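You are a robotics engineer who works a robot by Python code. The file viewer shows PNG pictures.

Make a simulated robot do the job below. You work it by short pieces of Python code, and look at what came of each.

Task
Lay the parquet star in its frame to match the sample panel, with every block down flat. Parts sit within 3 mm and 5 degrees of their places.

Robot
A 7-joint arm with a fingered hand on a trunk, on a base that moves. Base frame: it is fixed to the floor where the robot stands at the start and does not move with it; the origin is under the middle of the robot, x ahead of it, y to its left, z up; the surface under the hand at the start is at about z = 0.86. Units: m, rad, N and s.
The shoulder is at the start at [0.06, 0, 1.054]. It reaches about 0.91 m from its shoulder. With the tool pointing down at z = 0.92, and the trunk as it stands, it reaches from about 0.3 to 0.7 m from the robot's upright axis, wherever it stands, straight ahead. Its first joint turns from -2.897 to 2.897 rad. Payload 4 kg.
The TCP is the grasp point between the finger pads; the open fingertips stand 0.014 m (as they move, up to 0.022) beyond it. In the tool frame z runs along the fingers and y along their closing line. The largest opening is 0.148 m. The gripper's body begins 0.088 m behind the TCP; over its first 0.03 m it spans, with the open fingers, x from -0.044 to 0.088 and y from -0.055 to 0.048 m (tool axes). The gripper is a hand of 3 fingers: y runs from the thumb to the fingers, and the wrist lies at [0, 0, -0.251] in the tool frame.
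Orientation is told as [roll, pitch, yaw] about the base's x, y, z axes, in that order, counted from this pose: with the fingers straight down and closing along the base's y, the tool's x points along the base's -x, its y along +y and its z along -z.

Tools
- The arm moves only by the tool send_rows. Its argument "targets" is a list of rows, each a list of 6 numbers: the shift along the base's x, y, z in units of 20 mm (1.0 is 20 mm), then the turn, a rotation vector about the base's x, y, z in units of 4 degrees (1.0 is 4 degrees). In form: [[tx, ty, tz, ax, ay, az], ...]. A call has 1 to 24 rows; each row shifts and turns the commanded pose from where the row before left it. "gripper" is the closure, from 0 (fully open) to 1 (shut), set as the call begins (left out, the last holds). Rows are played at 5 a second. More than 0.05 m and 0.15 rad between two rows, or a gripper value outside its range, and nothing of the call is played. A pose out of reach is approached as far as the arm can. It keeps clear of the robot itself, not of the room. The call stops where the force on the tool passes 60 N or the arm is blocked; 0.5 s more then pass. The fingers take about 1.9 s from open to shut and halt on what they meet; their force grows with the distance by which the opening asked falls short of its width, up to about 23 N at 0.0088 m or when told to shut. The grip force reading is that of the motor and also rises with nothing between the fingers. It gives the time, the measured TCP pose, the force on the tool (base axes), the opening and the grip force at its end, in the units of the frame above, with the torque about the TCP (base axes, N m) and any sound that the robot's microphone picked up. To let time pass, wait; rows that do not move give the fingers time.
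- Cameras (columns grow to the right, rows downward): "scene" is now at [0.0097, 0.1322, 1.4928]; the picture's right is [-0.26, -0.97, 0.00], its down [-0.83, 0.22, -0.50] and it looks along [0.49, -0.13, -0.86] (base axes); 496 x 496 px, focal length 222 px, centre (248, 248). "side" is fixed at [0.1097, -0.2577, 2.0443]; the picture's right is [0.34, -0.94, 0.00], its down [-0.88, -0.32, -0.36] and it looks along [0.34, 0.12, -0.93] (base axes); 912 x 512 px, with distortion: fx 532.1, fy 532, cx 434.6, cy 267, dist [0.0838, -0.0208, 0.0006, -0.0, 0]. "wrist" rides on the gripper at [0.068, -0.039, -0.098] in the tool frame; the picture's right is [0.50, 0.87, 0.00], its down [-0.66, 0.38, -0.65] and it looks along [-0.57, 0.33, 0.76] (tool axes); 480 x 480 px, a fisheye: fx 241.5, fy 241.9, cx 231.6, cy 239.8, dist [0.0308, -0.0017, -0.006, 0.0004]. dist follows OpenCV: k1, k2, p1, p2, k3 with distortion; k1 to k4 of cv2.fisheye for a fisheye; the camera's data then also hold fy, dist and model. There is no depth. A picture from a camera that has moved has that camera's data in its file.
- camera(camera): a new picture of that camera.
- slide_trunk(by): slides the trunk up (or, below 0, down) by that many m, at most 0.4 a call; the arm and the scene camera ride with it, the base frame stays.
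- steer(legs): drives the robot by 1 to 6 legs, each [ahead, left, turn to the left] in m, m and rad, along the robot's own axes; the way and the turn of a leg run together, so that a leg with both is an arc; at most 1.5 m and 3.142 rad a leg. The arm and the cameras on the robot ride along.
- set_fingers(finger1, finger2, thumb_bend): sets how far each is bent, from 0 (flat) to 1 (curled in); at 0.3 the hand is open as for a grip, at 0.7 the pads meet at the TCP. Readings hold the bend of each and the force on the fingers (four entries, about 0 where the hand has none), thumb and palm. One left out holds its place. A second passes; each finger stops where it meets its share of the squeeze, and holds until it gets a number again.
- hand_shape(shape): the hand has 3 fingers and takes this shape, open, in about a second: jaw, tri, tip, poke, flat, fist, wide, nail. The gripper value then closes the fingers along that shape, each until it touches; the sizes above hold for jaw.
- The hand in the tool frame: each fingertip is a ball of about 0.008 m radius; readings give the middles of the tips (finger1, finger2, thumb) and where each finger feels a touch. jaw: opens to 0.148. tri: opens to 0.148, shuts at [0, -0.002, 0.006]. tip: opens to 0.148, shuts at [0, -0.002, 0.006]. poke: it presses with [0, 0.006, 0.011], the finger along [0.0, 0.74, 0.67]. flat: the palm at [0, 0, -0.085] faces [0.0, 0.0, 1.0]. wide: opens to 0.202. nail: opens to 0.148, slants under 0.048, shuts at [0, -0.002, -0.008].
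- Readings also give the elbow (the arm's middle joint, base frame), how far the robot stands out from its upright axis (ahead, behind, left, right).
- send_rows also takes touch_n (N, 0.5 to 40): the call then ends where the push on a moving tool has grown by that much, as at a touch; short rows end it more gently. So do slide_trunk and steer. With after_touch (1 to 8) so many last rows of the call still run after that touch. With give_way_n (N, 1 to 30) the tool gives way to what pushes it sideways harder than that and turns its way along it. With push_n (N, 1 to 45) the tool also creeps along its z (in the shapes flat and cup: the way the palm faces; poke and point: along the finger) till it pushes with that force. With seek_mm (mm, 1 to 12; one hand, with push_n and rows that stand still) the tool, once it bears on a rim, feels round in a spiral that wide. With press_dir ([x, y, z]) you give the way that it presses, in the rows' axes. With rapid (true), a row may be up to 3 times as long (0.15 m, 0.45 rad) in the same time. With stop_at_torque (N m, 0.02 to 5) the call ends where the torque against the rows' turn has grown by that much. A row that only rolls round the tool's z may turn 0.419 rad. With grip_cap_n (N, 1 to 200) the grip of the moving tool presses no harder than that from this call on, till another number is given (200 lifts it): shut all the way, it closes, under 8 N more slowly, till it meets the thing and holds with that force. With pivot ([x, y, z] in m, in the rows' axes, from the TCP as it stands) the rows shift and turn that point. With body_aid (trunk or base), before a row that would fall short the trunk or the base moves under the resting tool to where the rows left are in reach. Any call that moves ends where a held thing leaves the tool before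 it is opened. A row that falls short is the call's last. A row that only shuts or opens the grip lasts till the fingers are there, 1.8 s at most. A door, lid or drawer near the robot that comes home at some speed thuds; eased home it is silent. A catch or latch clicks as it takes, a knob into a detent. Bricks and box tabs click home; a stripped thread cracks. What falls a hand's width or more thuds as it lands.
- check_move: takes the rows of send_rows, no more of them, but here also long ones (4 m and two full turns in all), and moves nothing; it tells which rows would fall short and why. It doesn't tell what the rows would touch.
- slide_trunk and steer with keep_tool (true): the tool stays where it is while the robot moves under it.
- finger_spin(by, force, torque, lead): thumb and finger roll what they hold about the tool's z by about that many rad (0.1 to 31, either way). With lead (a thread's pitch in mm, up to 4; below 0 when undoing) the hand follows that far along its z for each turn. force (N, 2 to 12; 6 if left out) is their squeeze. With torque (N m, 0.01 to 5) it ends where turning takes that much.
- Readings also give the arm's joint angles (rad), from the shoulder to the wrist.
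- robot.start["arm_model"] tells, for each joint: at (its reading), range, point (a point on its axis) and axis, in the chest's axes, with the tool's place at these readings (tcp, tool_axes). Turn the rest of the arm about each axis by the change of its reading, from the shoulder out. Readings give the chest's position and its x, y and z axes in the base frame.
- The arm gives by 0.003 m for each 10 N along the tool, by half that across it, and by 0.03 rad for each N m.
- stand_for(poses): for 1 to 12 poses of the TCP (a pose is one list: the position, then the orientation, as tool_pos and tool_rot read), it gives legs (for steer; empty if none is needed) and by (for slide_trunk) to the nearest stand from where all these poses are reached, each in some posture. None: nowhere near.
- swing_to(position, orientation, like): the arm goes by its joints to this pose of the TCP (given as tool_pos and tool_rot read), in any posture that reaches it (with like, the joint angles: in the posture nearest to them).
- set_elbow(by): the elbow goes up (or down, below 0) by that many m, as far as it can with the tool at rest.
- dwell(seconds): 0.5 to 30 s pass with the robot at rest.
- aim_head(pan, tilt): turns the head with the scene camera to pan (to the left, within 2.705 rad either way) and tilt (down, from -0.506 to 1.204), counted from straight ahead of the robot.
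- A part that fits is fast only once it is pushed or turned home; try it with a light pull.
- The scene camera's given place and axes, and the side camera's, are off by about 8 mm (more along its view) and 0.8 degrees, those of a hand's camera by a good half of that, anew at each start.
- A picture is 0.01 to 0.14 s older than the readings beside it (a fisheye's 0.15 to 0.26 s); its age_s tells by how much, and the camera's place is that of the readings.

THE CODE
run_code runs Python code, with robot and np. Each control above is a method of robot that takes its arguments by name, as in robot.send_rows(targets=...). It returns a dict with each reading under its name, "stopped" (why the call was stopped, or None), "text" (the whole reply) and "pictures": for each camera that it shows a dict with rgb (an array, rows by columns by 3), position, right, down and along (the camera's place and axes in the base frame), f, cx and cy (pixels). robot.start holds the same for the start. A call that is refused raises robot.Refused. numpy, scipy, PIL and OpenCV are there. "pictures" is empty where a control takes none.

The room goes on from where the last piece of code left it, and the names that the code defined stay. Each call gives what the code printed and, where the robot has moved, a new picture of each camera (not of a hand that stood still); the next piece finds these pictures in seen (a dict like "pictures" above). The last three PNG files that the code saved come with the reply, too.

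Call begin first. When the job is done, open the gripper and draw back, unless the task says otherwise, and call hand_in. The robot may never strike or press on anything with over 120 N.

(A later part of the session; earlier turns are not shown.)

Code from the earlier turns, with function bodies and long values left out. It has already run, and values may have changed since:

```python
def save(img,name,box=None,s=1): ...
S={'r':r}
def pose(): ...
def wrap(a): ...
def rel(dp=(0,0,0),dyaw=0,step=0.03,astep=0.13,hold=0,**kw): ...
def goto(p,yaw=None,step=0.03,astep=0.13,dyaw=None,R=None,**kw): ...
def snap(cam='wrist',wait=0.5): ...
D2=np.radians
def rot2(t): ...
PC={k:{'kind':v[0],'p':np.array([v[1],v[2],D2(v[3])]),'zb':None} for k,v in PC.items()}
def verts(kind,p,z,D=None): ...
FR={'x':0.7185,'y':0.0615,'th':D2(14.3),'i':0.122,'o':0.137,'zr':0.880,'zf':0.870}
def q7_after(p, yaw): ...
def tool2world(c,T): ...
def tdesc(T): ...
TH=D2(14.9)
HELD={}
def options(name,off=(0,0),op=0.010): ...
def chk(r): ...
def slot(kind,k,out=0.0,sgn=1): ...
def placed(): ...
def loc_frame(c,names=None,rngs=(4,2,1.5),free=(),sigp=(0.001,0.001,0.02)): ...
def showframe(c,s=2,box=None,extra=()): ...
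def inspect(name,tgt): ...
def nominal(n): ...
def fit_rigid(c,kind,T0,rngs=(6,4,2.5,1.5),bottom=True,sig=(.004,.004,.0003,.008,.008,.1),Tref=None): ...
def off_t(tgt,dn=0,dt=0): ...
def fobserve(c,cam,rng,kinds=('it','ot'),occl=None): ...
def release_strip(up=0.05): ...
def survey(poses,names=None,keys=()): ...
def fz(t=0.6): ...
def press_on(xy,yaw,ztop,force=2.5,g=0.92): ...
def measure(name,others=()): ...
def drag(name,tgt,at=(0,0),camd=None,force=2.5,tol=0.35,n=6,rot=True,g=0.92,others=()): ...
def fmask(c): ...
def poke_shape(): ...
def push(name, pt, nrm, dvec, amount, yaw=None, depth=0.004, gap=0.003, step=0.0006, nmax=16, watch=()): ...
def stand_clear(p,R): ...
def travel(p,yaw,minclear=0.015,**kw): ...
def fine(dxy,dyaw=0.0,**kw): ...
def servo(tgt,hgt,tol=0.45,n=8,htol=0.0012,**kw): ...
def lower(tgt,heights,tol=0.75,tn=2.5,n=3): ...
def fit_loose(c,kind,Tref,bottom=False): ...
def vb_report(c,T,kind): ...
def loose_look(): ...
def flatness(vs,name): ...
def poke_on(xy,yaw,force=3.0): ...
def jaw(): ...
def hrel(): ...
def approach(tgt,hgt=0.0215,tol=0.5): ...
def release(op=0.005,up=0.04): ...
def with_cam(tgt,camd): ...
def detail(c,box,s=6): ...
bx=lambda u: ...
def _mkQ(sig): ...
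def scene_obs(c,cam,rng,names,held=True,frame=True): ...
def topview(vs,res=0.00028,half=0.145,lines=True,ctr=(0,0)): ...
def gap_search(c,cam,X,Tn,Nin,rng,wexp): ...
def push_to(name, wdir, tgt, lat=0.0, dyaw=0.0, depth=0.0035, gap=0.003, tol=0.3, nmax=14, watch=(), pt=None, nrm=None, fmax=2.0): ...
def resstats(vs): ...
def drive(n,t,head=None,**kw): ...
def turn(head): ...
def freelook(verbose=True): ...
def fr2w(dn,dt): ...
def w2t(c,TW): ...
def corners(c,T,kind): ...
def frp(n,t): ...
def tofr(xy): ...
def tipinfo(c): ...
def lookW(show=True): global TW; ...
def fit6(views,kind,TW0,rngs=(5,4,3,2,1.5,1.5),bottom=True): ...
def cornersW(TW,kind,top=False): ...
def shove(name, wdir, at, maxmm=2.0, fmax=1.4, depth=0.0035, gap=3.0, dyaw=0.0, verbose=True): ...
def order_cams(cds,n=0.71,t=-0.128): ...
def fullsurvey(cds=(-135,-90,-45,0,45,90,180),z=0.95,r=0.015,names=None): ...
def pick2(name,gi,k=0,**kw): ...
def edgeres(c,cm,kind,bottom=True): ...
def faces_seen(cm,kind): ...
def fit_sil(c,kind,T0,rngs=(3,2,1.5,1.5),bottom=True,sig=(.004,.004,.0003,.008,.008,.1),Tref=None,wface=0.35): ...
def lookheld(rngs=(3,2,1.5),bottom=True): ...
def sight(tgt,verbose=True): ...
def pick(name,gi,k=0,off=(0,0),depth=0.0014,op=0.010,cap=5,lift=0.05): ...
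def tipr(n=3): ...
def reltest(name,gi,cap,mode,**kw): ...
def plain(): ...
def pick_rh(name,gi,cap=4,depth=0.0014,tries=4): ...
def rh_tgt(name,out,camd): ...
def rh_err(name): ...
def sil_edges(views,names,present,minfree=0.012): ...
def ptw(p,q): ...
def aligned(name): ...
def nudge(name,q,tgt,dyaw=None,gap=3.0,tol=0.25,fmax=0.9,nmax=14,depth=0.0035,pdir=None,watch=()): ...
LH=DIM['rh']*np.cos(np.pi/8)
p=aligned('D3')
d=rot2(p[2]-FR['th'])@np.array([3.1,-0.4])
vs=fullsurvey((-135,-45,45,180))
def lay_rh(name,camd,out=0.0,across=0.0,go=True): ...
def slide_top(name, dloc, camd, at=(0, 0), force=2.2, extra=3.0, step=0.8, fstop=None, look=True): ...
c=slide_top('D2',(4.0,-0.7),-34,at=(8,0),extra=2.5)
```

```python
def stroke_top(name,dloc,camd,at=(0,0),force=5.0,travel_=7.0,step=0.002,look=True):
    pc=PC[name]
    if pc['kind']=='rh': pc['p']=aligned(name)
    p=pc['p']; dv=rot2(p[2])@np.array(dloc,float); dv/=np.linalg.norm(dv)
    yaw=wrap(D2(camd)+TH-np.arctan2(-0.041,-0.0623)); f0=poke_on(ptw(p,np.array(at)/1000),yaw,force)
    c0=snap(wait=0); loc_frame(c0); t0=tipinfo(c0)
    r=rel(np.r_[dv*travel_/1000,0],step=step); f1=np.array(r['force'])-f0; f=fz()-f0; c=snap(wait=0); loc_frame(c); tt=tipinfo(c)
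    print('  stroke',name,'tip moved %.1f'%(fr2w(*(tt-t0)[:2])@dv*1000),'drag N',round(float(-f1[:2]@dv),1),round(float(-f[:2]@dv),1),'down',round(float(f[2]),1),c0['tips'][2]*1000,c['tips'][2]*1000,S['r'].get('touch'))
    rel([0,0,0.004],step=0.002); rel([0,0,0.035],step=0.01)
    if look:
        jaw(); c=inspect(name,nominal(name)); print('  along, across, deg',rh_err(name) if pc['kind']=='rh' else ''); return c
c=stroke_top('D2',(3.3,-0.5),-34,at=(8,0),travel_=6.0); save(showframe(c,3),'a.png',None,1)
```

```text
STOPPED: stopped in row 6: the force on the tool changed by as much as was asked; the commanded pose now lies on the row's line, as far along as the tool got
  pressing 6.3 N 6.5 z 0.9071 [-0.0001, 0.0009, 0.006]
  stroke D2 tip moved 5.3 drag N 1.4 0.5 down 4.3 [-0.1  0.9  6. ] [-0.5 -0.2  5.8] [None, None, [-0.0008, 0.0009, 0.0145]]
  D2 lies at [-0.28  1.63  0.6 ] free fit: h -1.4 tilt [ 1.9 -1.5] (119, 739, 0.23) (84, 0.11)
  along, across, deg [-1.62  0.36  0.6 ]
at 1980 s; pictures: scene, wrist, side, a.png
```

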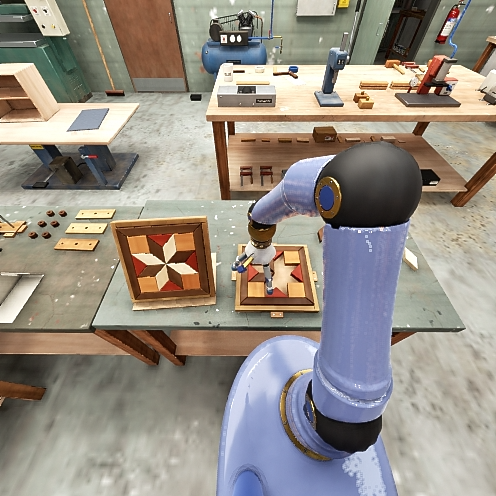

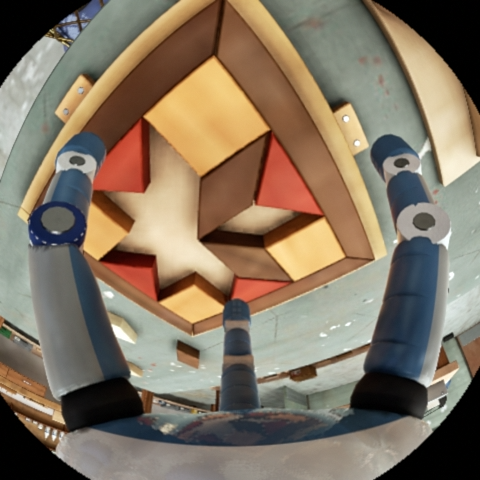

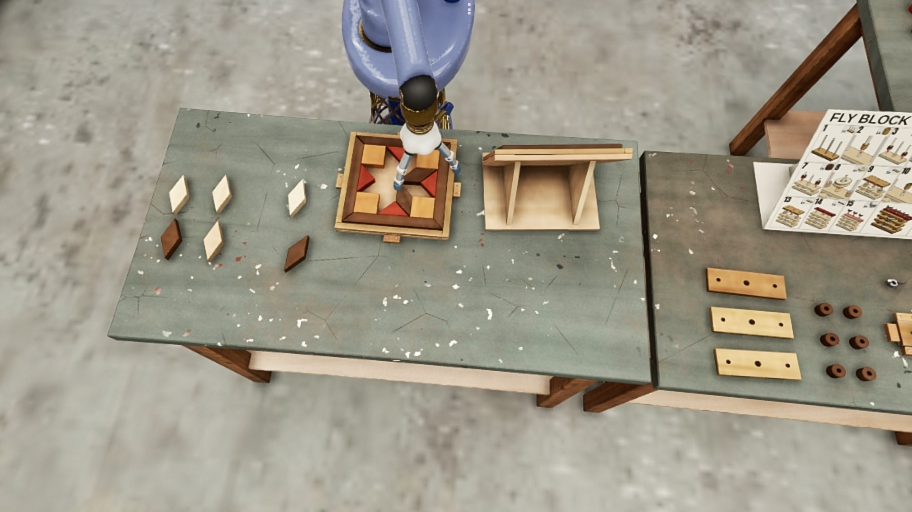

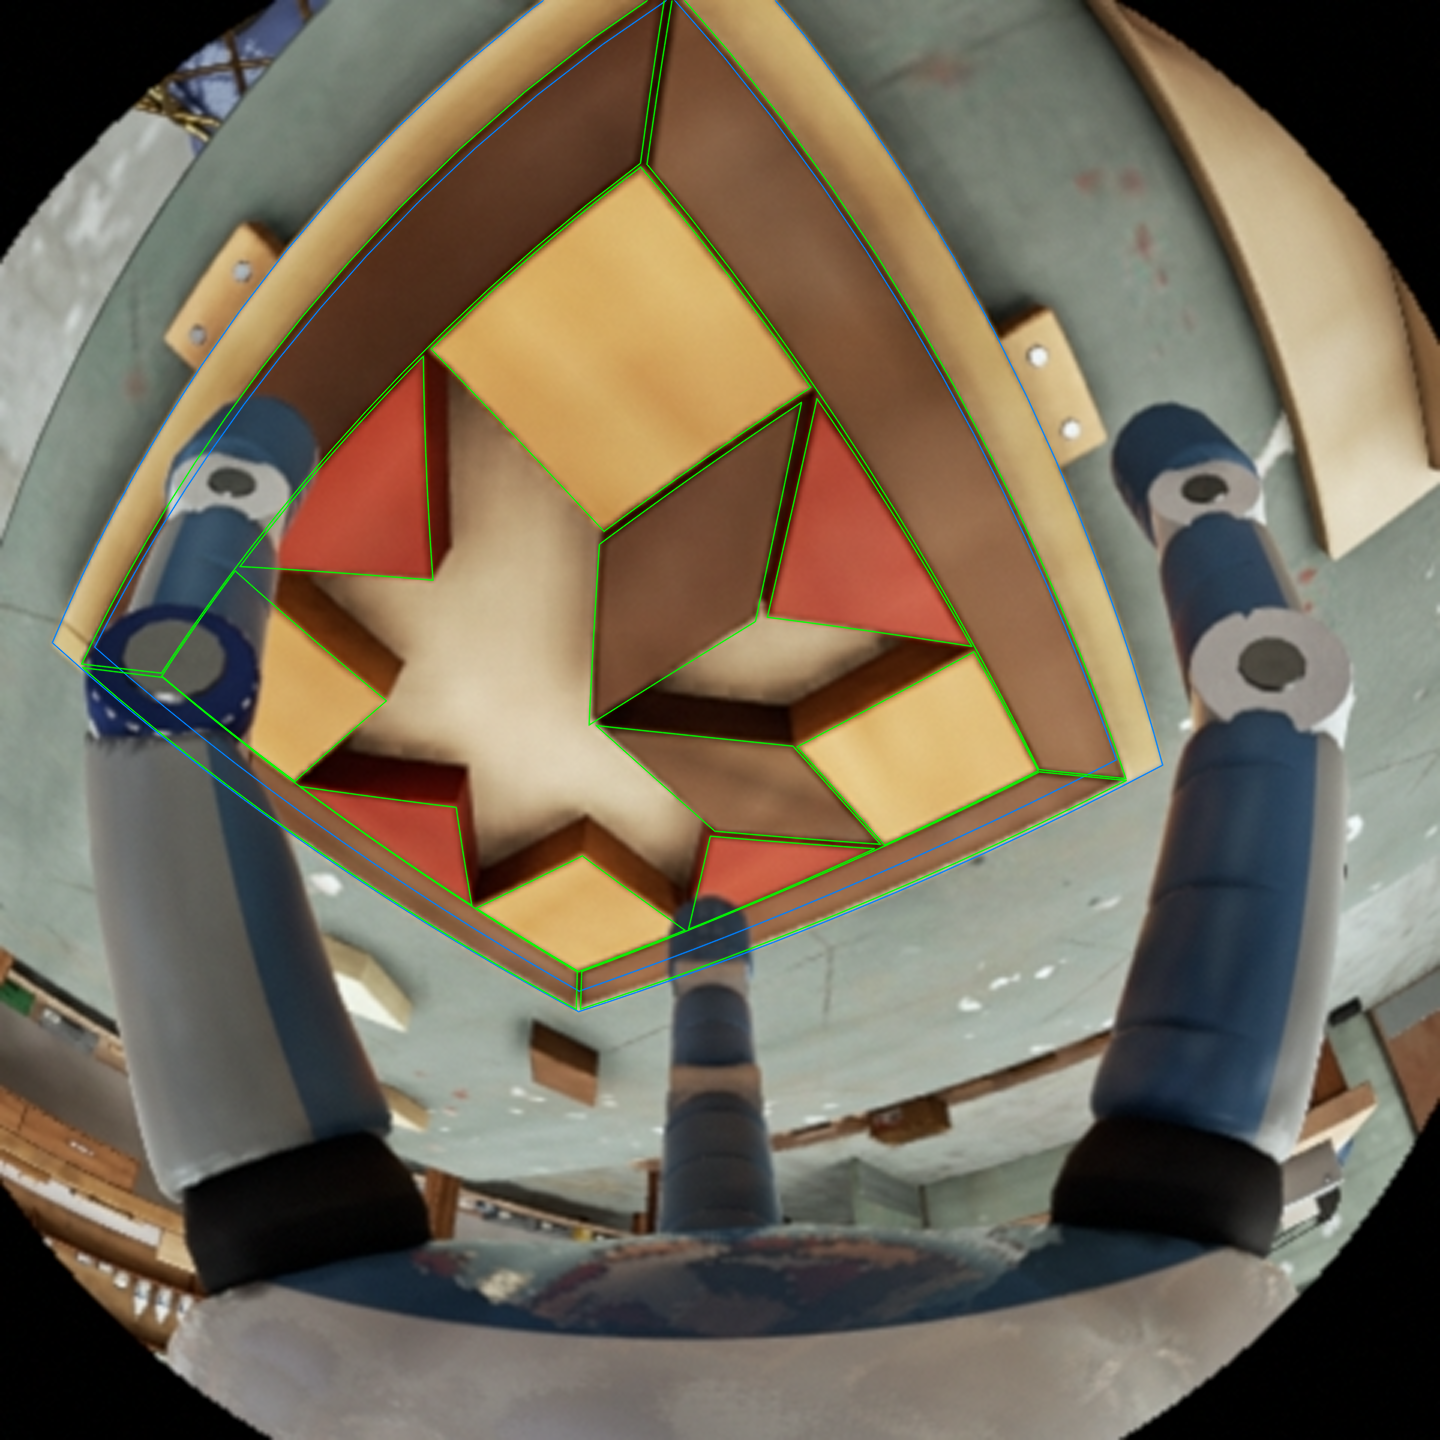

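```python
vs=fullsurvey((-135,-90,-45,45,180)); print(rh_err('D2'),rh_err('D3')); save(topview(vs,res=0.00012,half=0.062,ctr=(0.0,-0.045),lines=False),'top.png',None,1); save(topview(vs,res=0.00012,half=0.062,ctr=(0.0,-0.045)),'top2.png',None,1)
```

```text
med 0.27 4574 SQa[-0.8  0.6  0.1] SQb[0.6 0.6 0.6] SQc[ 0.8 -0.8  0.2] SQd[-0.8 -0.9  0.2] D2[0.2 0.9 1. ] D3[-0.4 -0.9  0.2] T1[-0.4 -0.8  0.1] T2[0.5 0.  0. ] T3[-0.7  0.9  0.4] T4[-0.4  0.9  0.3] S1[-0.5 -1.   0. ] S2[-0.7  0.1 -0. ] S3[-0.7 -0.6  0.2] S4[ 0.2 -0.6  0.1]
[-0.74  0.49  1.03] [0.7  0.67 0.2 ]
at 1995 s; pictures: scene, wrist, side, top.png, top2.png
```

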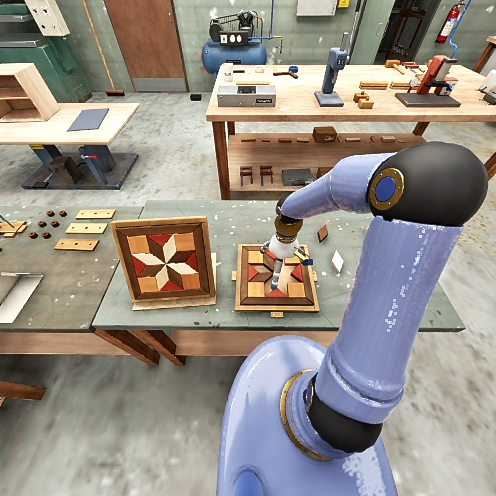

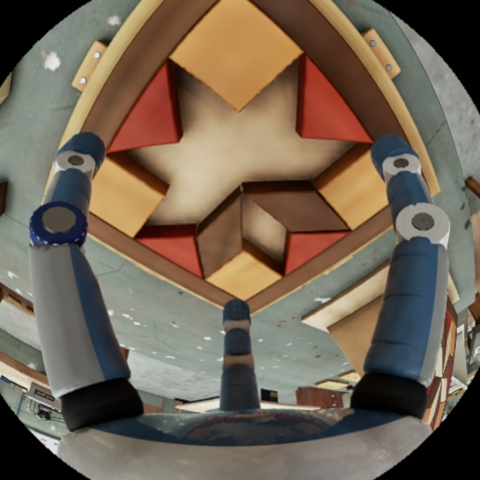

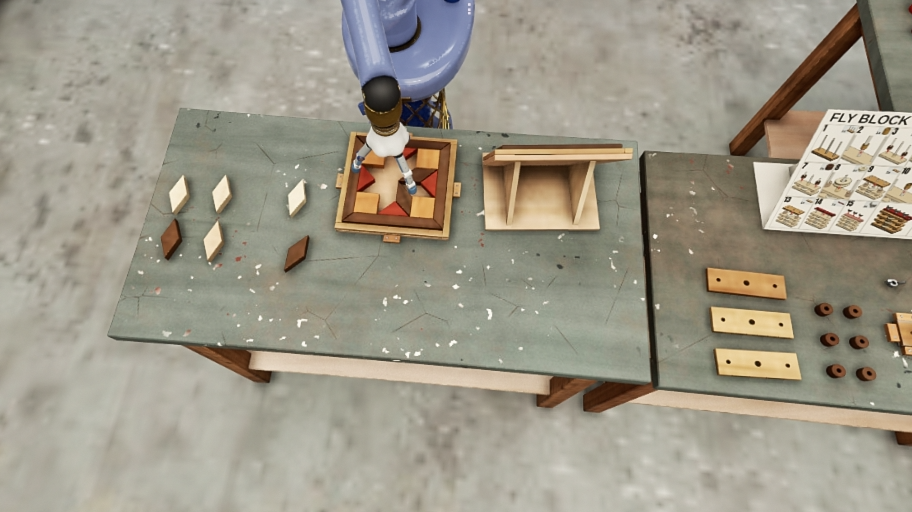

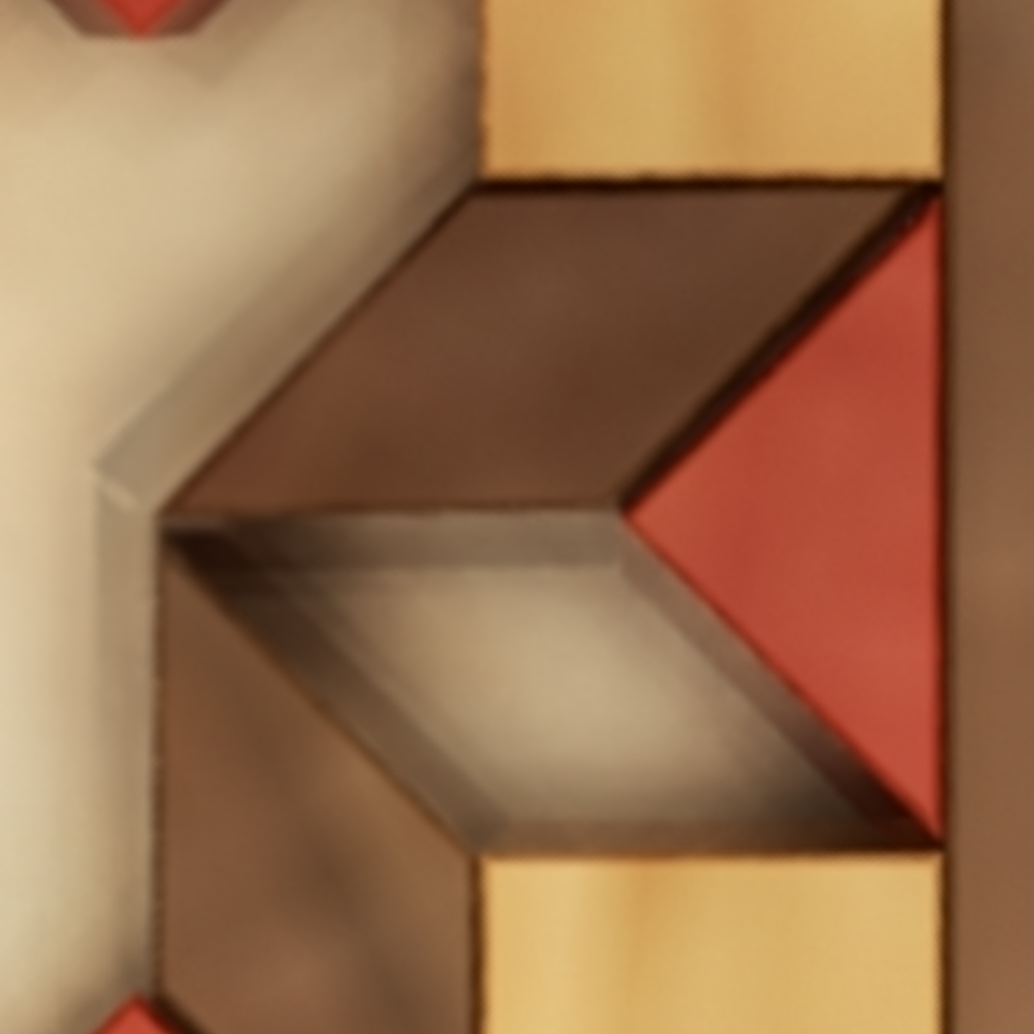

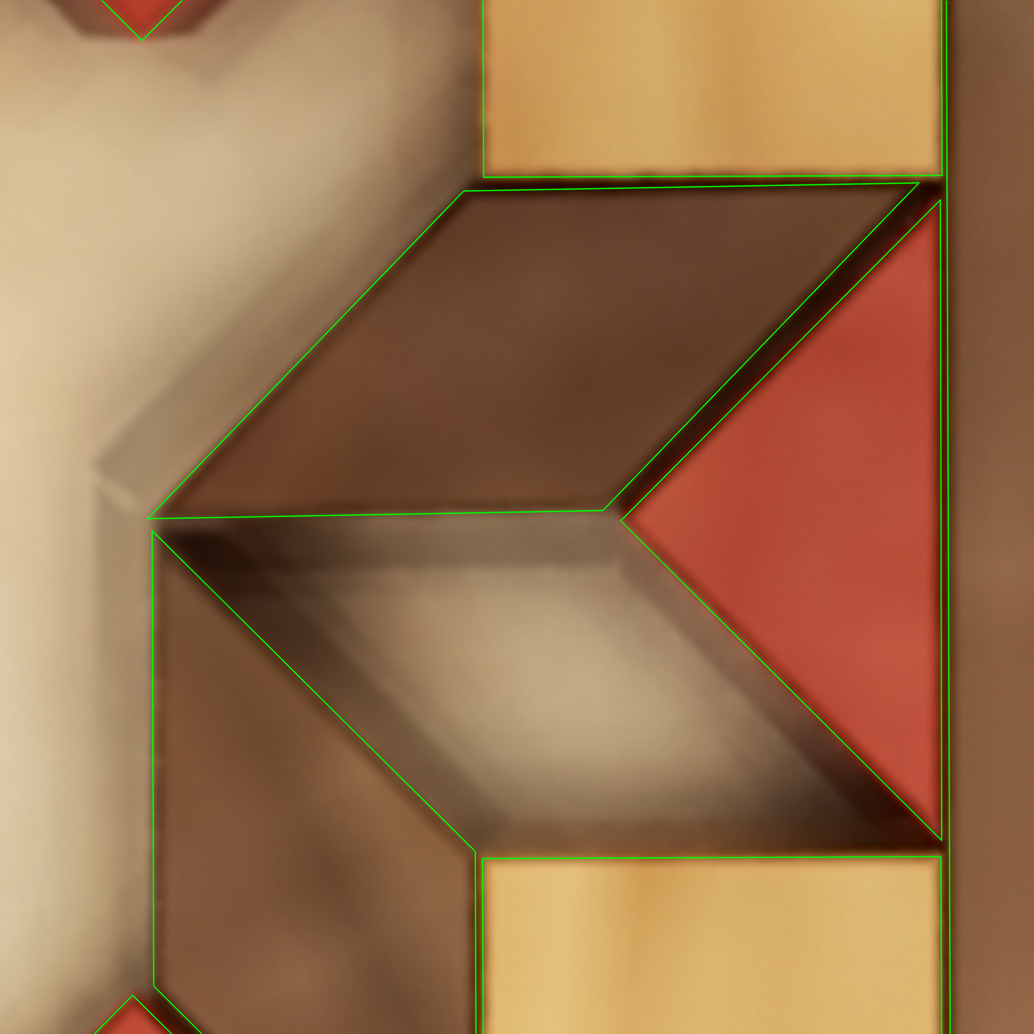

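```python
stroke_top('D2',(1,0),-34,at=(-8,0),travel_=20.0,force=4.0,look=False); jaw()
vs=fullsurvey((-135,-45,45,180)); print(rh_err('D2'),rh_err('D3')); save(topview(vs,res=0.00012,half=0.062,ctr=(0.0,-0.045)),'top2.png',None,1)
```

```text
STOPPED: stopped in row 7: the force on the tool changed by as much as was asked; the commanded pose now lies on the row's line, as far along as the tool got
  pressing 5.3 N 5.5 z 0.9069 [0.0001, 0.0008, 0.0062]
  stroke D2 tip moved 18.7 drag N 1.2 2.1 down 6.6 [0.1 0.8 6.2] [-0.1  0.5  6.6] [None, None, [-0.0001, 0.001, 0.0144]]
  med 0.258 3553 SQa[-0.8  0.7  0.1] SQb[0.5 0.6 0.2] SQc[ 0.9 -0.7  0.2] SQd[-0.7 -0.8  0.3] D2[ 0.5 -0.   1.1] D3[-0.4 -1.   0.2] T1[-0.2 -0.7  0.2] T2[0.5 0.2 0.2] T3[-0.7  0.9  0.3] T4[-0.4  1.   0.2] S1[-0.4 -0.9  0.1] S2[-0.4  0.2 -0.1] S3[ 0.3 -0.6 -0.2] S4[ 0.2 -0.7  0.1]
[0.22 0.47 1.11] [0.77 0.72 0.23]
at 2032 s; pictures: scene, wrist, side, top2.png
```

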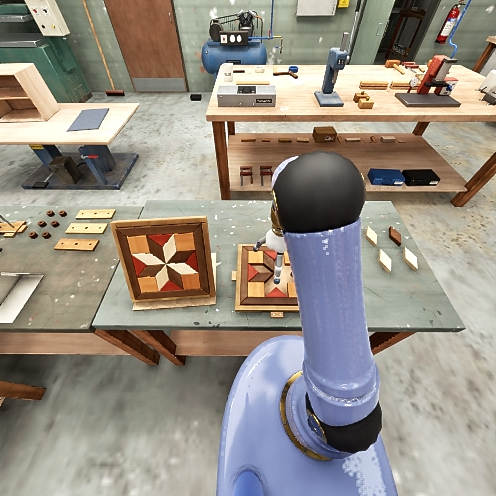

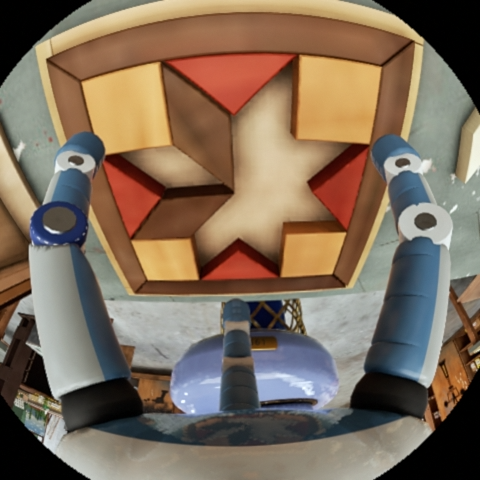

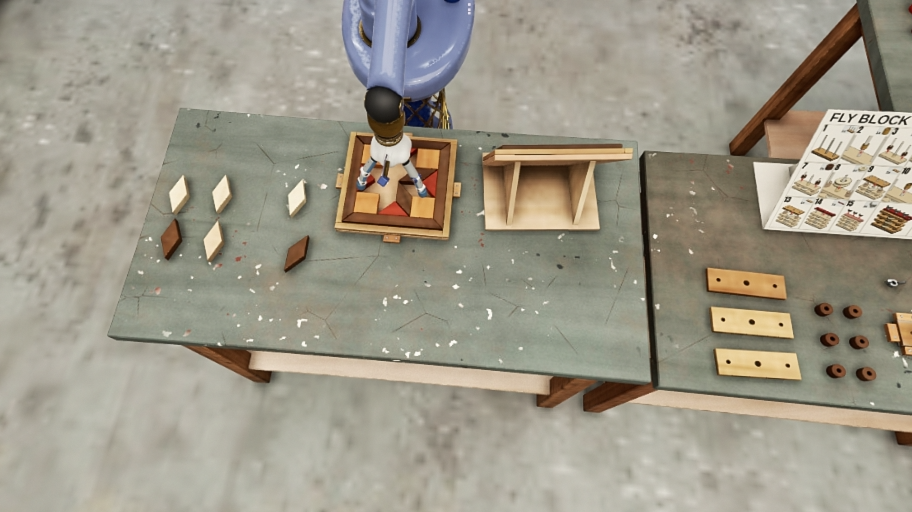

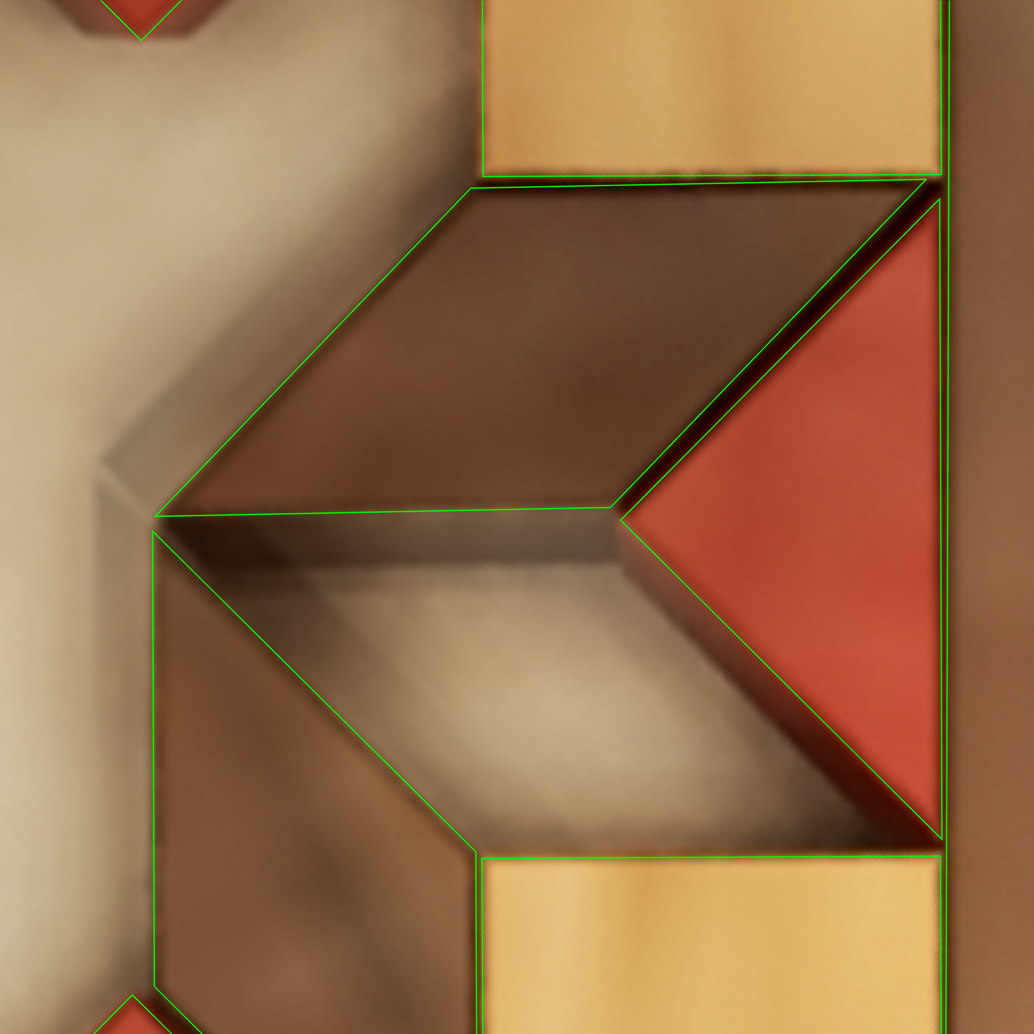

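```python
def byslot(kind,k,sgn=1):
    return next((n for n in placed() if PC[n].get('slot')==(kind,k%4,sgn)),None)
def walls(k,sgn):
    # (neighbour, push direction, point) for the pocket of rhombus (k,sgn), frame mm
    R=rot2(k*np.pi/2)@np.diag([1,-sgn]); s=np.sqrt(0.5)
    return dict(axis=(byslot('rh',k,-sgn),R@[0,1],R@[44,3]), tri=(byslot('tr',k),R@[s,s],R@[56+18*s+3,-18*s+3]), diag=(byslot('rh',k+sgn,-sgn),R@[-s,-s],R@[44*s-2,-44*s-2]))
def autody(w,at):
    y0=FR['th']+np.arctan2(w[1],w[0])-np.pi/2
    return next(d for d in(0,0.25,-0.25,0.45,-0.45,0.6,-0.6) if abs(q7_after(frp(*at),wrap(y0+d))[1])<2.72)
def spread(k,sgn,which,fmax=0.8):
    W=walls(k,sgn)
    for w in which:
        n,d,at=W[w]
        if n: shove(n,d,at,maxmm=2.5,fmax=fmax,dyaw=autody(d,at))
def clearances(p,kind='rh',skip=()):
    # separation (mm, true size) between a block at p and each neighbour
    V=verts(kind,p,0)[:,:2]; out={}
    for m in placed():
        if m in skip: continue
        U=verts(PC[m]['kind'],PC[m]['p'],0)[:,:2]; best=-9
        def infl(P):
            E=np.roll(P,-1,0)-P; N=np.c_[E[:,1],-E[:,0]]; N/=np.linalg.norm(N,axis=1)[:,None]; Np=np.roll(N,1,0)
            return P+0.00033*(N+Np)/(1+(N*Np).sum(1))[:,None],N
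        (A,Na),(B,Nb)=infl(V),infl(U)
        best=max(max(((B-A[i])@Na[i]).min() for i in range(len(A))),max(((A-B[i])@Nb[i]).min() for i in range(len(B))))
        if best<0.005: out[m]=round(float(best*1000),2)
    return out
def bestpose(k,sgn,cap=1.3):
    from scipy.optimize import minimize
    t=slot('rh',k,0,sgn); P=lambda x:np.r_[t[:2]+rot2(t[2])@x[:2]/1000,t[2]+D2(x[2])]
    def f(x):
        c=np.array(list(clearances(P(x)).values())); return np.log(np.exp(-np.minimum(c,3)/0.25).sum())*0.25+0.02*(x[0]**2+x[1]**2+x[2]**2)
    s=minimize(f,np.zeros(3),method='Nelder-Mead',options=dict(initial_simplex=np.vstack([np.zeros(3),np.eye(3)*0.5]),xatol=0.03,fatol=0.005))
    print('  best',s.x.round(2),clearances(P(s.x))); return P(s.x)
bestpose(3,-1)
spread(3,-1,['axis','tri','diag'])
jaw(); vs=fullsurvey((-135,-90,-45,45,180)); print(rh_err('D2'),rh_err('D3')); TP=bestpose(3,-1)
save(topview(vs,res=0.00012,half=0.062,ctr=(-0.02,-0.045)),'top2.png',None,1)
```

```text
best [ 0.57 -0.01  0.22] {'SQd': 0.85, 'D2': 0.31, 'D3': 0.14, 'T1': 0.36, 'S3': 0.35}
  shove D2 [ 1. -0.] [0.1, 0.0, 0.0, 0.1, 0.4, 1.2] past contact 1.8 now [ 1.66 -0.5   1.11] (75, 518, 0.24)
  shove T1 [ 0.70710678 -0.70710678] [0.1, 0.1, 0.2, 0.3, 0.3, 0.3, 1.2] past contact 1.5 now [ 1.27 -1.24 -0.61] (43, 395, 0.23)
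  shove D3 [-0.70710678  0.70710678] [0.1, 0.1, 0.0, 0.0, 0.1, 0.0, 0.5, 0.7, 1.4] past contact 3.9 now [-0.94  0.82  1.58] (81, 584, 0.24)
  med 0.274 4538 SQa[-0.7  0.6  0.1] SQb[0.6 0.6 0. ] SQc[ 0.8 -0.7  0.1] SQd[-0.8 -0.7  0.3] D2[ 0.9 -0.   0. ] D3[-1.1  1.   2. ] T1[ 1.3 -0.7  0.1] T2[0.6 0.2 0.1] T3[-0.8  1.7  0.4] T4[-0.3  0.9  0.1] S1[-0.5 -0.8  0.1] S2[-0.7  0.1 -0.1] S3[-0.5 -0.6  0.1] S4[ 0.3 -0.5  0.1]
[0.37 0.87 0.03] [ 0.64 -1.39  1.97]
  best [-0.42 -0.1   0.35] {'SQd': 1.27, 'D2': 1.13, 'D3': 1.35, 'T1': 1.73, 'S3': 1.52}
at 2106 s; pictures: scene, wrist, side, top2.png
```

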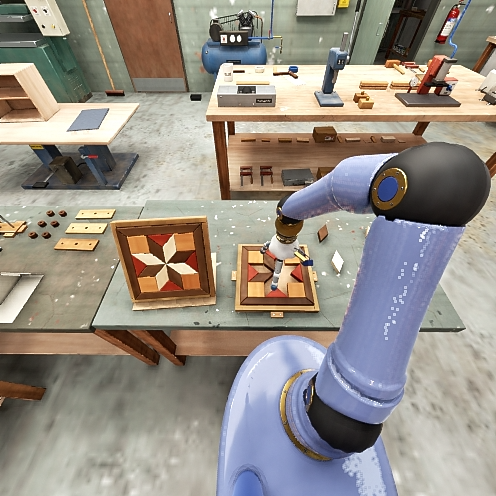

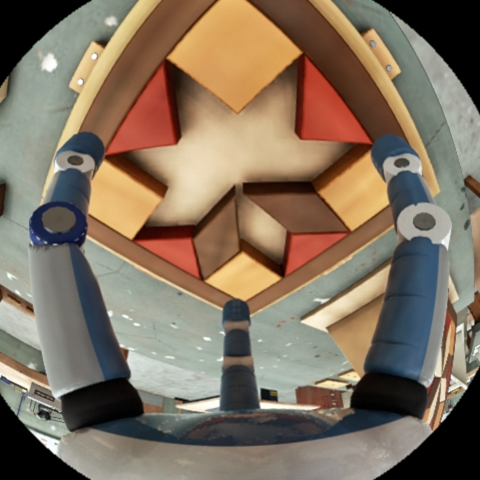

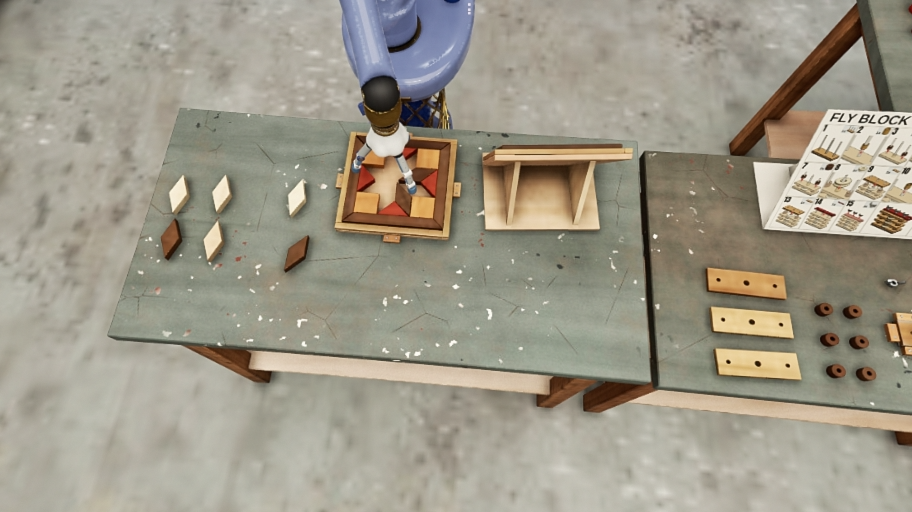

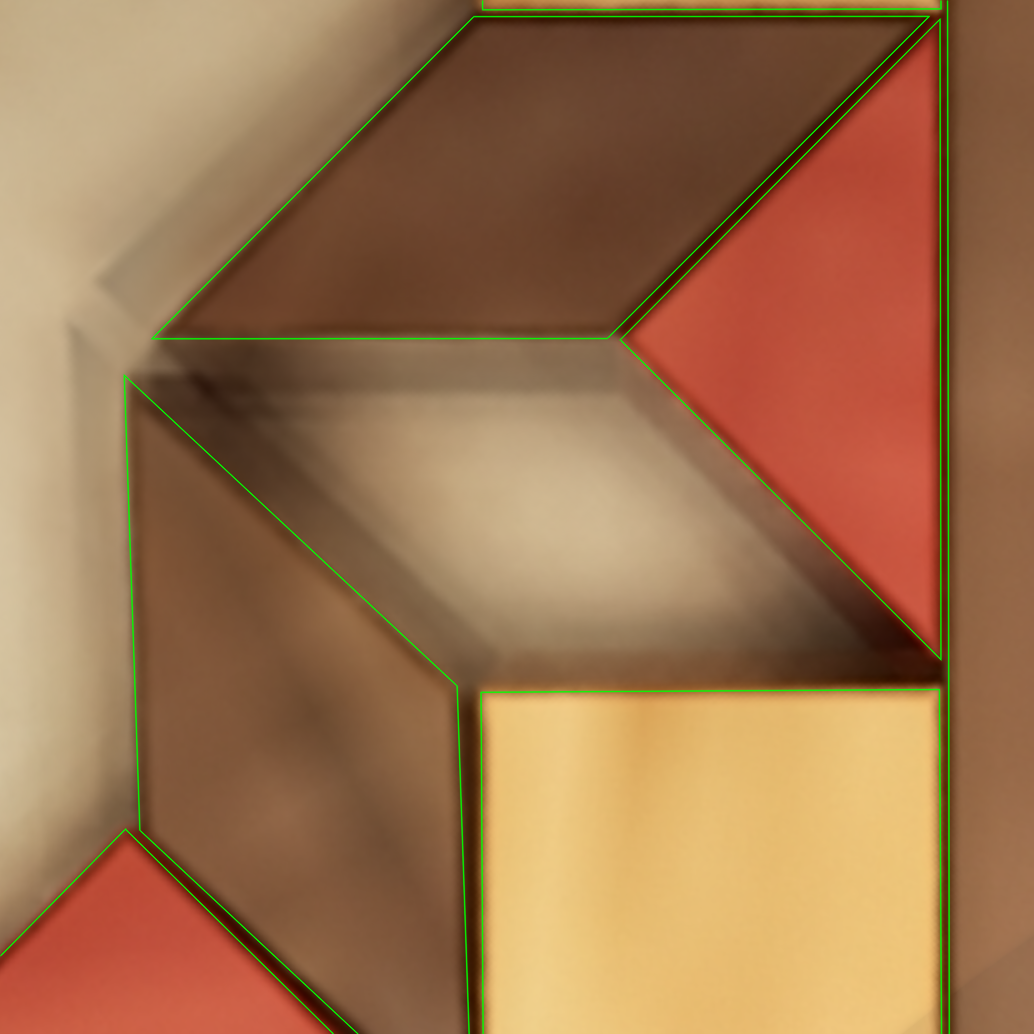

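```python
def bestgi(name):
    os_=[o for o in options(name) if o['k']==0]
    for o in os_: print(' ',name,{k:float(v) for k,v in o.items() if k!='g'})
    os_=[o for o in os_ if abs(o['q7'])<2.7 and o['clear']>5]
    return max(os_,key=lambda o:min(o['clear'],15)-abs(o['q7']))['gi']
chk(goto(np.r_[pose()[0][:2],0.955]))
pick_rh('C1',bestgi('C1')); PC['C1']['slot']=('rh',3,-1)
TA=with_cam(TP,-79); print(approach(TA,tol=0.5),hrel(),S['r']['finger forces'])
c=S['c']; print(clearances(tool2world(c,HELD['T'])[0])); ob=edgeres(c,c['cm'],'rh'); save(showframe(c,6,(130,60,380,330)),'a.png',None,1)
```

```text
C1 {'gi': 0.0, 'k': 0.0, 'yaw': 5.0, 'cam': -156.0, 'clear': 52.4, 'q7': 1.6}
  C1 {'gi': 1.0, 'k': 0.0, 'yaw': -175.0, 'cam': 24.0, 'clear': 51.6, 'q7': -1.53}
C1 [600.3 278.3] 7.7 moved [-0.3  0.5] (105, 0.23)
  at grip: off [-0.3 -0.3 -0.3] 0.2 (105, 0.11) in hand t=[-0.3 -2.2 22.9] rpy=[  -0.3    0.  -179.8]
  grip [4.1, 3.9] [2.2 2.3 4.5]
  held in hand t=[-0.2 -4.8 22.8] rpy=[  -0.4    0.2 -179.2] (84, 0.14, 0.68) ff [2.2 2.3 4.5] r [26.8 26.2 31.5]
  off-centre grip, setting down again
C1 [599.4 282.1] 8.0 moved [-0.5  1.4] (105, 0.25)
  at grip: off [ 0.  -0.2  0.3] -0.3 (105, 0.1) in hand t=[ 0.1 -2.5 22.3] rpy=[  0.2  -0.4 179.7]
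  grip [3.7, 4.4] [2.3 3.  4.5]
  held in hand t=[ 0.  -2.1 22.3] rpy=[  0.1  -0.4 179.8] (85, 0.15, 0.74) ff [2.4 3.1 4.9] r [30.6 29.9 28.3]
  err [-0.02 -1.    0.32] h 31.4 tilt [-0.1 -0.3] (84, 0.23, 0.59) (78, 545, 0.23) inhand [ 0.4 -2.1 22.3]
  err [ 0.13  0.11 -0.18] h 22.2 tilt [-0.  -0.2] (79, 0.17, 0.6) (75, 521, 0.27) inhand [ 0.3 -2.1 22.2]
True 0.013257127746719968 [2.4, 3.2, 0.0, 0.0, 5.2, 0.1]
{'SQd': 1.26, 'D2': 1.02, 'D3': 1.34, 'T1': 1.85, 'S3': 1.68}
  top 0 [0.05, 0.09, 0.14, 0.18, 0.23, 0.27, 0.32, 0.36, 0.41, 0.45, 0.5, 0.55, 0.59, 0.64, 0.68, 0.73, 0.77, 0.82, 0.86] [0.5, 0.7, 0.5, 0.5, 0.5, 0.5, 0.5, 0.4, 0.4, 0.4, 0.4, 0.5, 0.6, 0.7, 0.5, 0.6, 0.4, 0.4, 0.3]
  top 1 [0.14, 0.18, 0.23, 0.27, 0.32, 0.36, 0.41, 0.45, 0.5, 0.55, 0.59, 0.64, 0.68, 0.73, 0.77, 0.86, 0.91, 0.95] [-0.6, -0.5, 0.1, 0.2, 0.6, 0.4, 0.4, 0.3, 0.2, -0.1, -1.0, -1.2, -1.3, -1.4, -1.4, 0.2, 0.0, 0.1]
  top 2 [0.36, 0.73, 0.77, 0.82, 0.86, 0.91, 0.95] [-0.5, 0.2, 0.0, 0.2, 0.1, 0.2, 0.2]
  top 3 [0.05, 0.09, 0.14, 0.18, 0.23, 0.27, 0.32, 0.36, 0.73, 0.77, 0.82, 0.86, 0.91, 0.95] [0.3, 0.4, 0.3, 0.2, 0.1, 0.2, -0.0, -0.9, -0.6, -0.2, -0.1, 0.2, 0.1, -0.1]
  bot 0 [0.05, 0.09, 0.14, 0.18, 0.23, 0.27, 0.32, 0.36, 0.41, 0.45, 0.5, 0.55, 0.59, 0.64, 0.68, 0.73, 0.77, 0.82, 0.86, 0.91, 0.95] [-0.3, -0.2, -0.2, -0.1, -0.1, -0.2, -0.1, -0.1, -0.2, -0.1, 0.0, 0.1, 0.1, 0.1, 0.2, 0.2, 0.1, 0.2, 0.1, 0.2, 0.1]
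at 2144 s; pictures: scene, wrist, side, a.png
```

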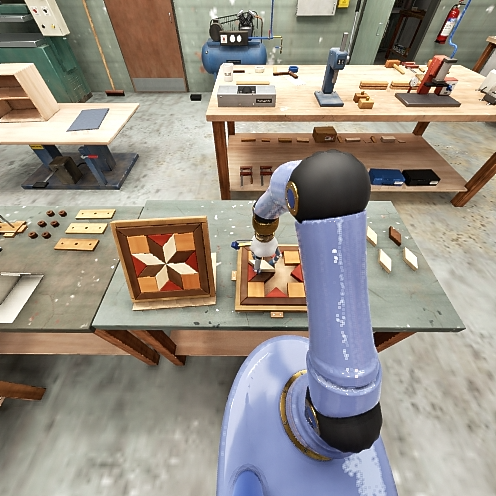

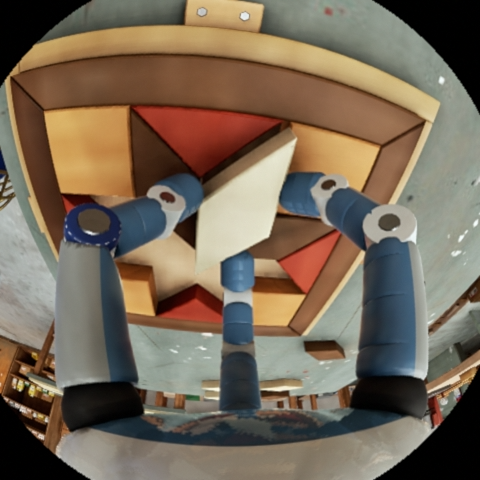

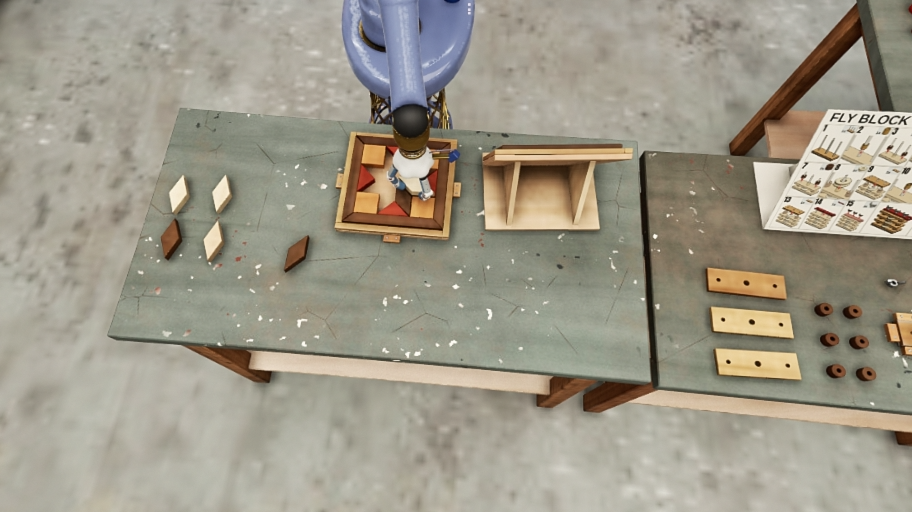

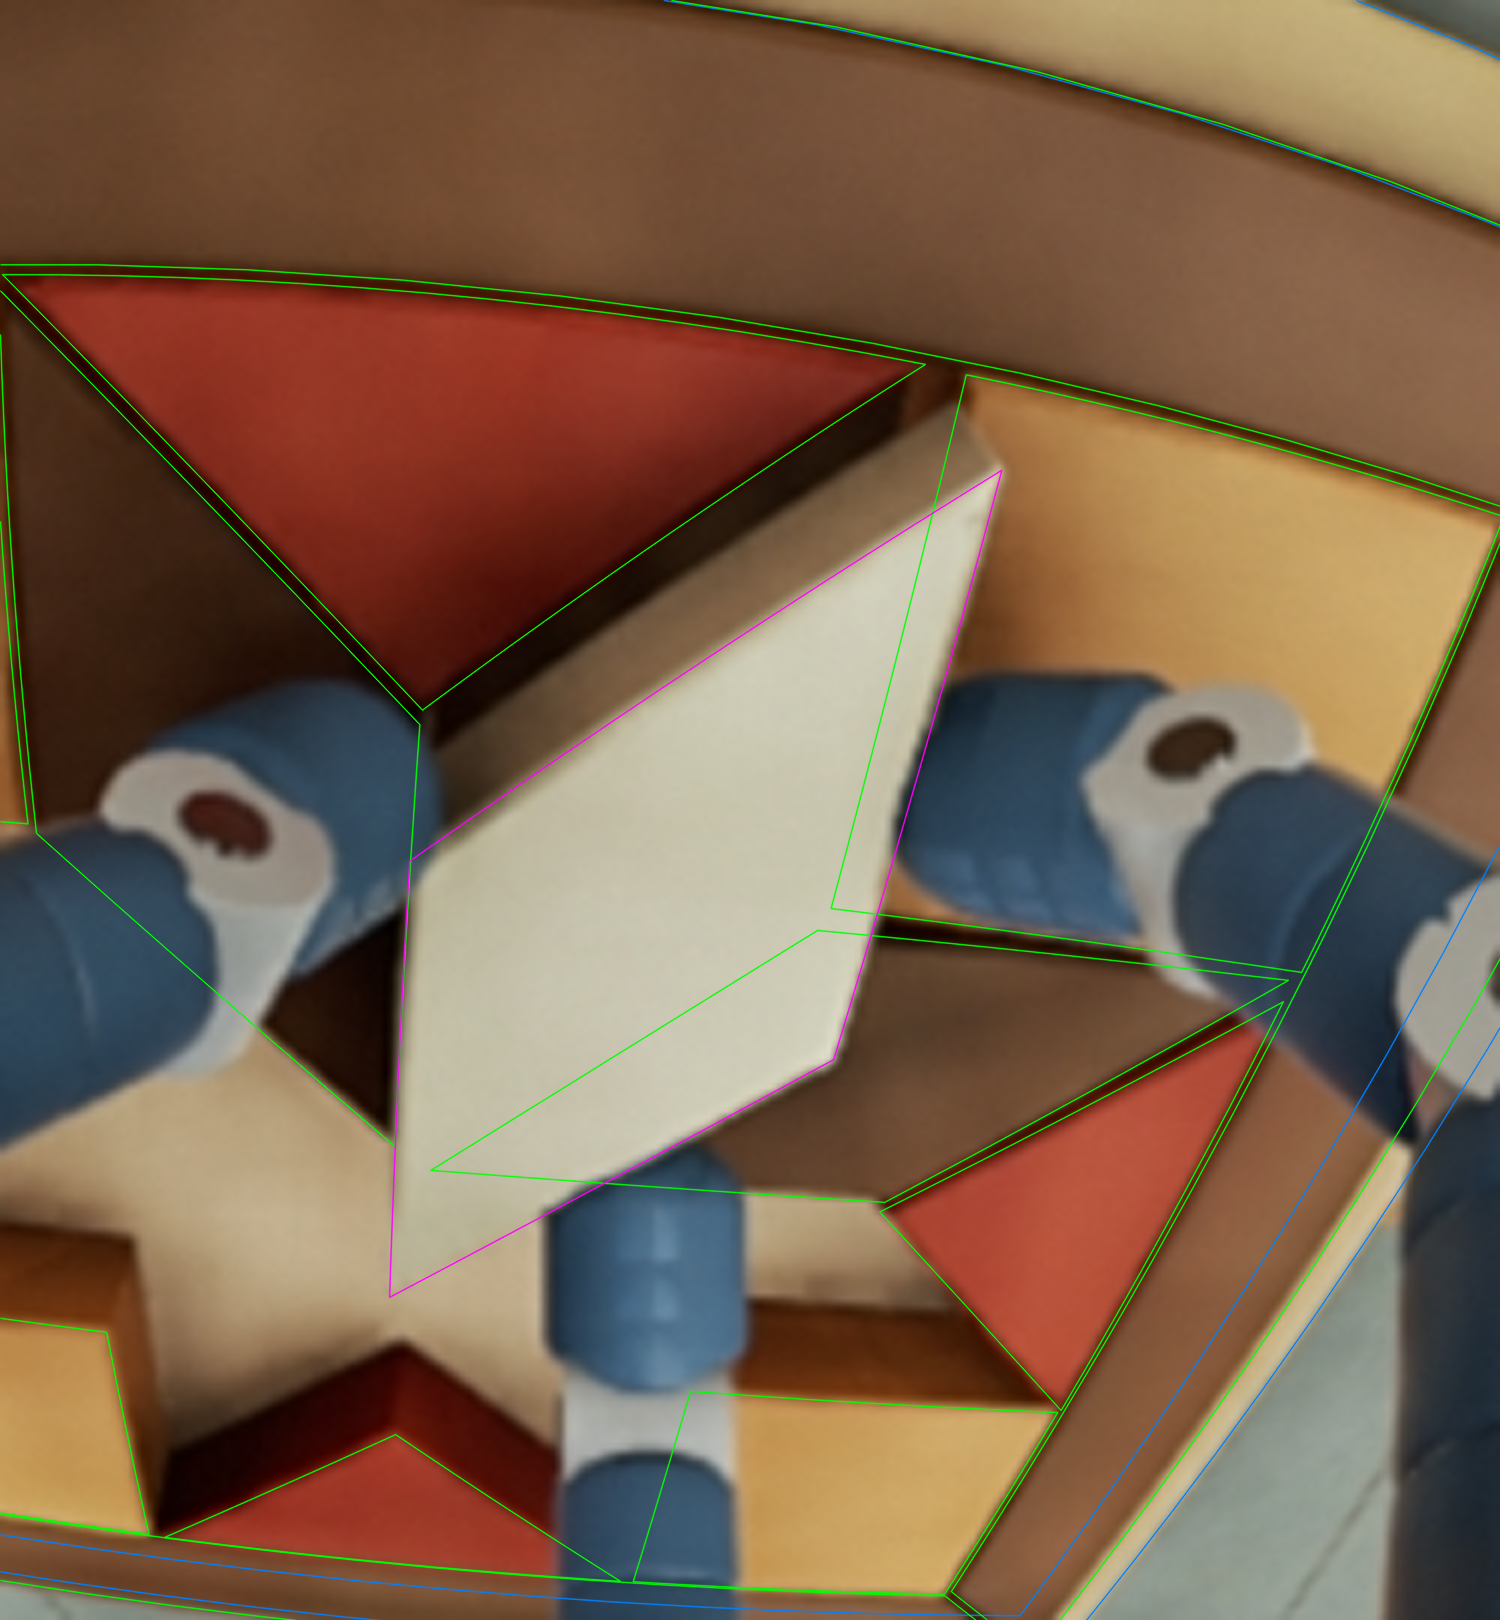

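```python
def insert(name,TA,tolr=0.6):
    T0=HELD['T']; f0=fz(1.0); ff0=np.array(S['r']['finger forces'])
    ok=lower(TA,[0.016],tol=0.7)
    if ok: ok=lower(TA,[hrel()-0.0006],tol=tolr,n=3)
    f=fz(1.0)-f0; dT=(HELD['T'][1]-T0[1])*1000; df=np.array(S['r']['finger forces'])-ff0
    print(ok,'dF',f.round(1),'in-hand change',dT.round(1),'finger change',df[[0,1,4]].round(1),clearances(tool2world(S['c'],HELD['T'])[0]))
    if ok and np.linalg.norm(f)<1.0 and np.linalg.norm(dT)<1.0:
        release(); c=inspect(name,nominal(name)); print('along, across, deg',rh_err(name))
    else: print('NOT released')
    save(showframe(S['c'],3),'a.png',None,1)
TA=off_t(TA,0,-0.3); insert('C1',TA)
```

```text
err [ 0.17  0.55 -0.23] h 15.5 tilt [ 0.1 -0.2] (61, 0.34, 0.66) (71, 526, 0.27) inhand [ 0.6 -2.3 22.2]
  err [ 0.93  0.3  -0.22] h 13.2 tilt [ 0.  -0.3] (62, 0.36, 0.66) (69, 506, 0.23) inhand [ 0.6 -2.3 22.2]
  err [-0.21  0.22 -0.66] h 12.5 tilt [ 0.1 -0.2] (60, 0.3, 0.62) (69, 521, 0.26) inhand [ 0.4 -2.5 22.2]
  err [-0.11  0.14  0.33] h 12.7 tilt [-0.2 -0.3] (57, 0.3, 0.61) (69, 520, 0.23) inhand [ 0.4 -2.5 22.2]
True dF [ 0.2  0.  -0.2] in-hand change [ 0.1 -0.3 -0. ] finger change [0. 0. 0.] {'SQd': 1.11, 'D2': 1.19, 'D3': 1.42, 'T1': 1.42, 'S3': 1.24}
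  C1 lies at [ 0.51  1.87 -0.7 ] free fit: h 0.9 tilt [0.  1.1] (83, 699, 0.17) (84, 0.1)
along, across, deg [-1.92 -0.25 -0.7 ]
at 2156 s; pictures: scene, wrist, side, a.png
```

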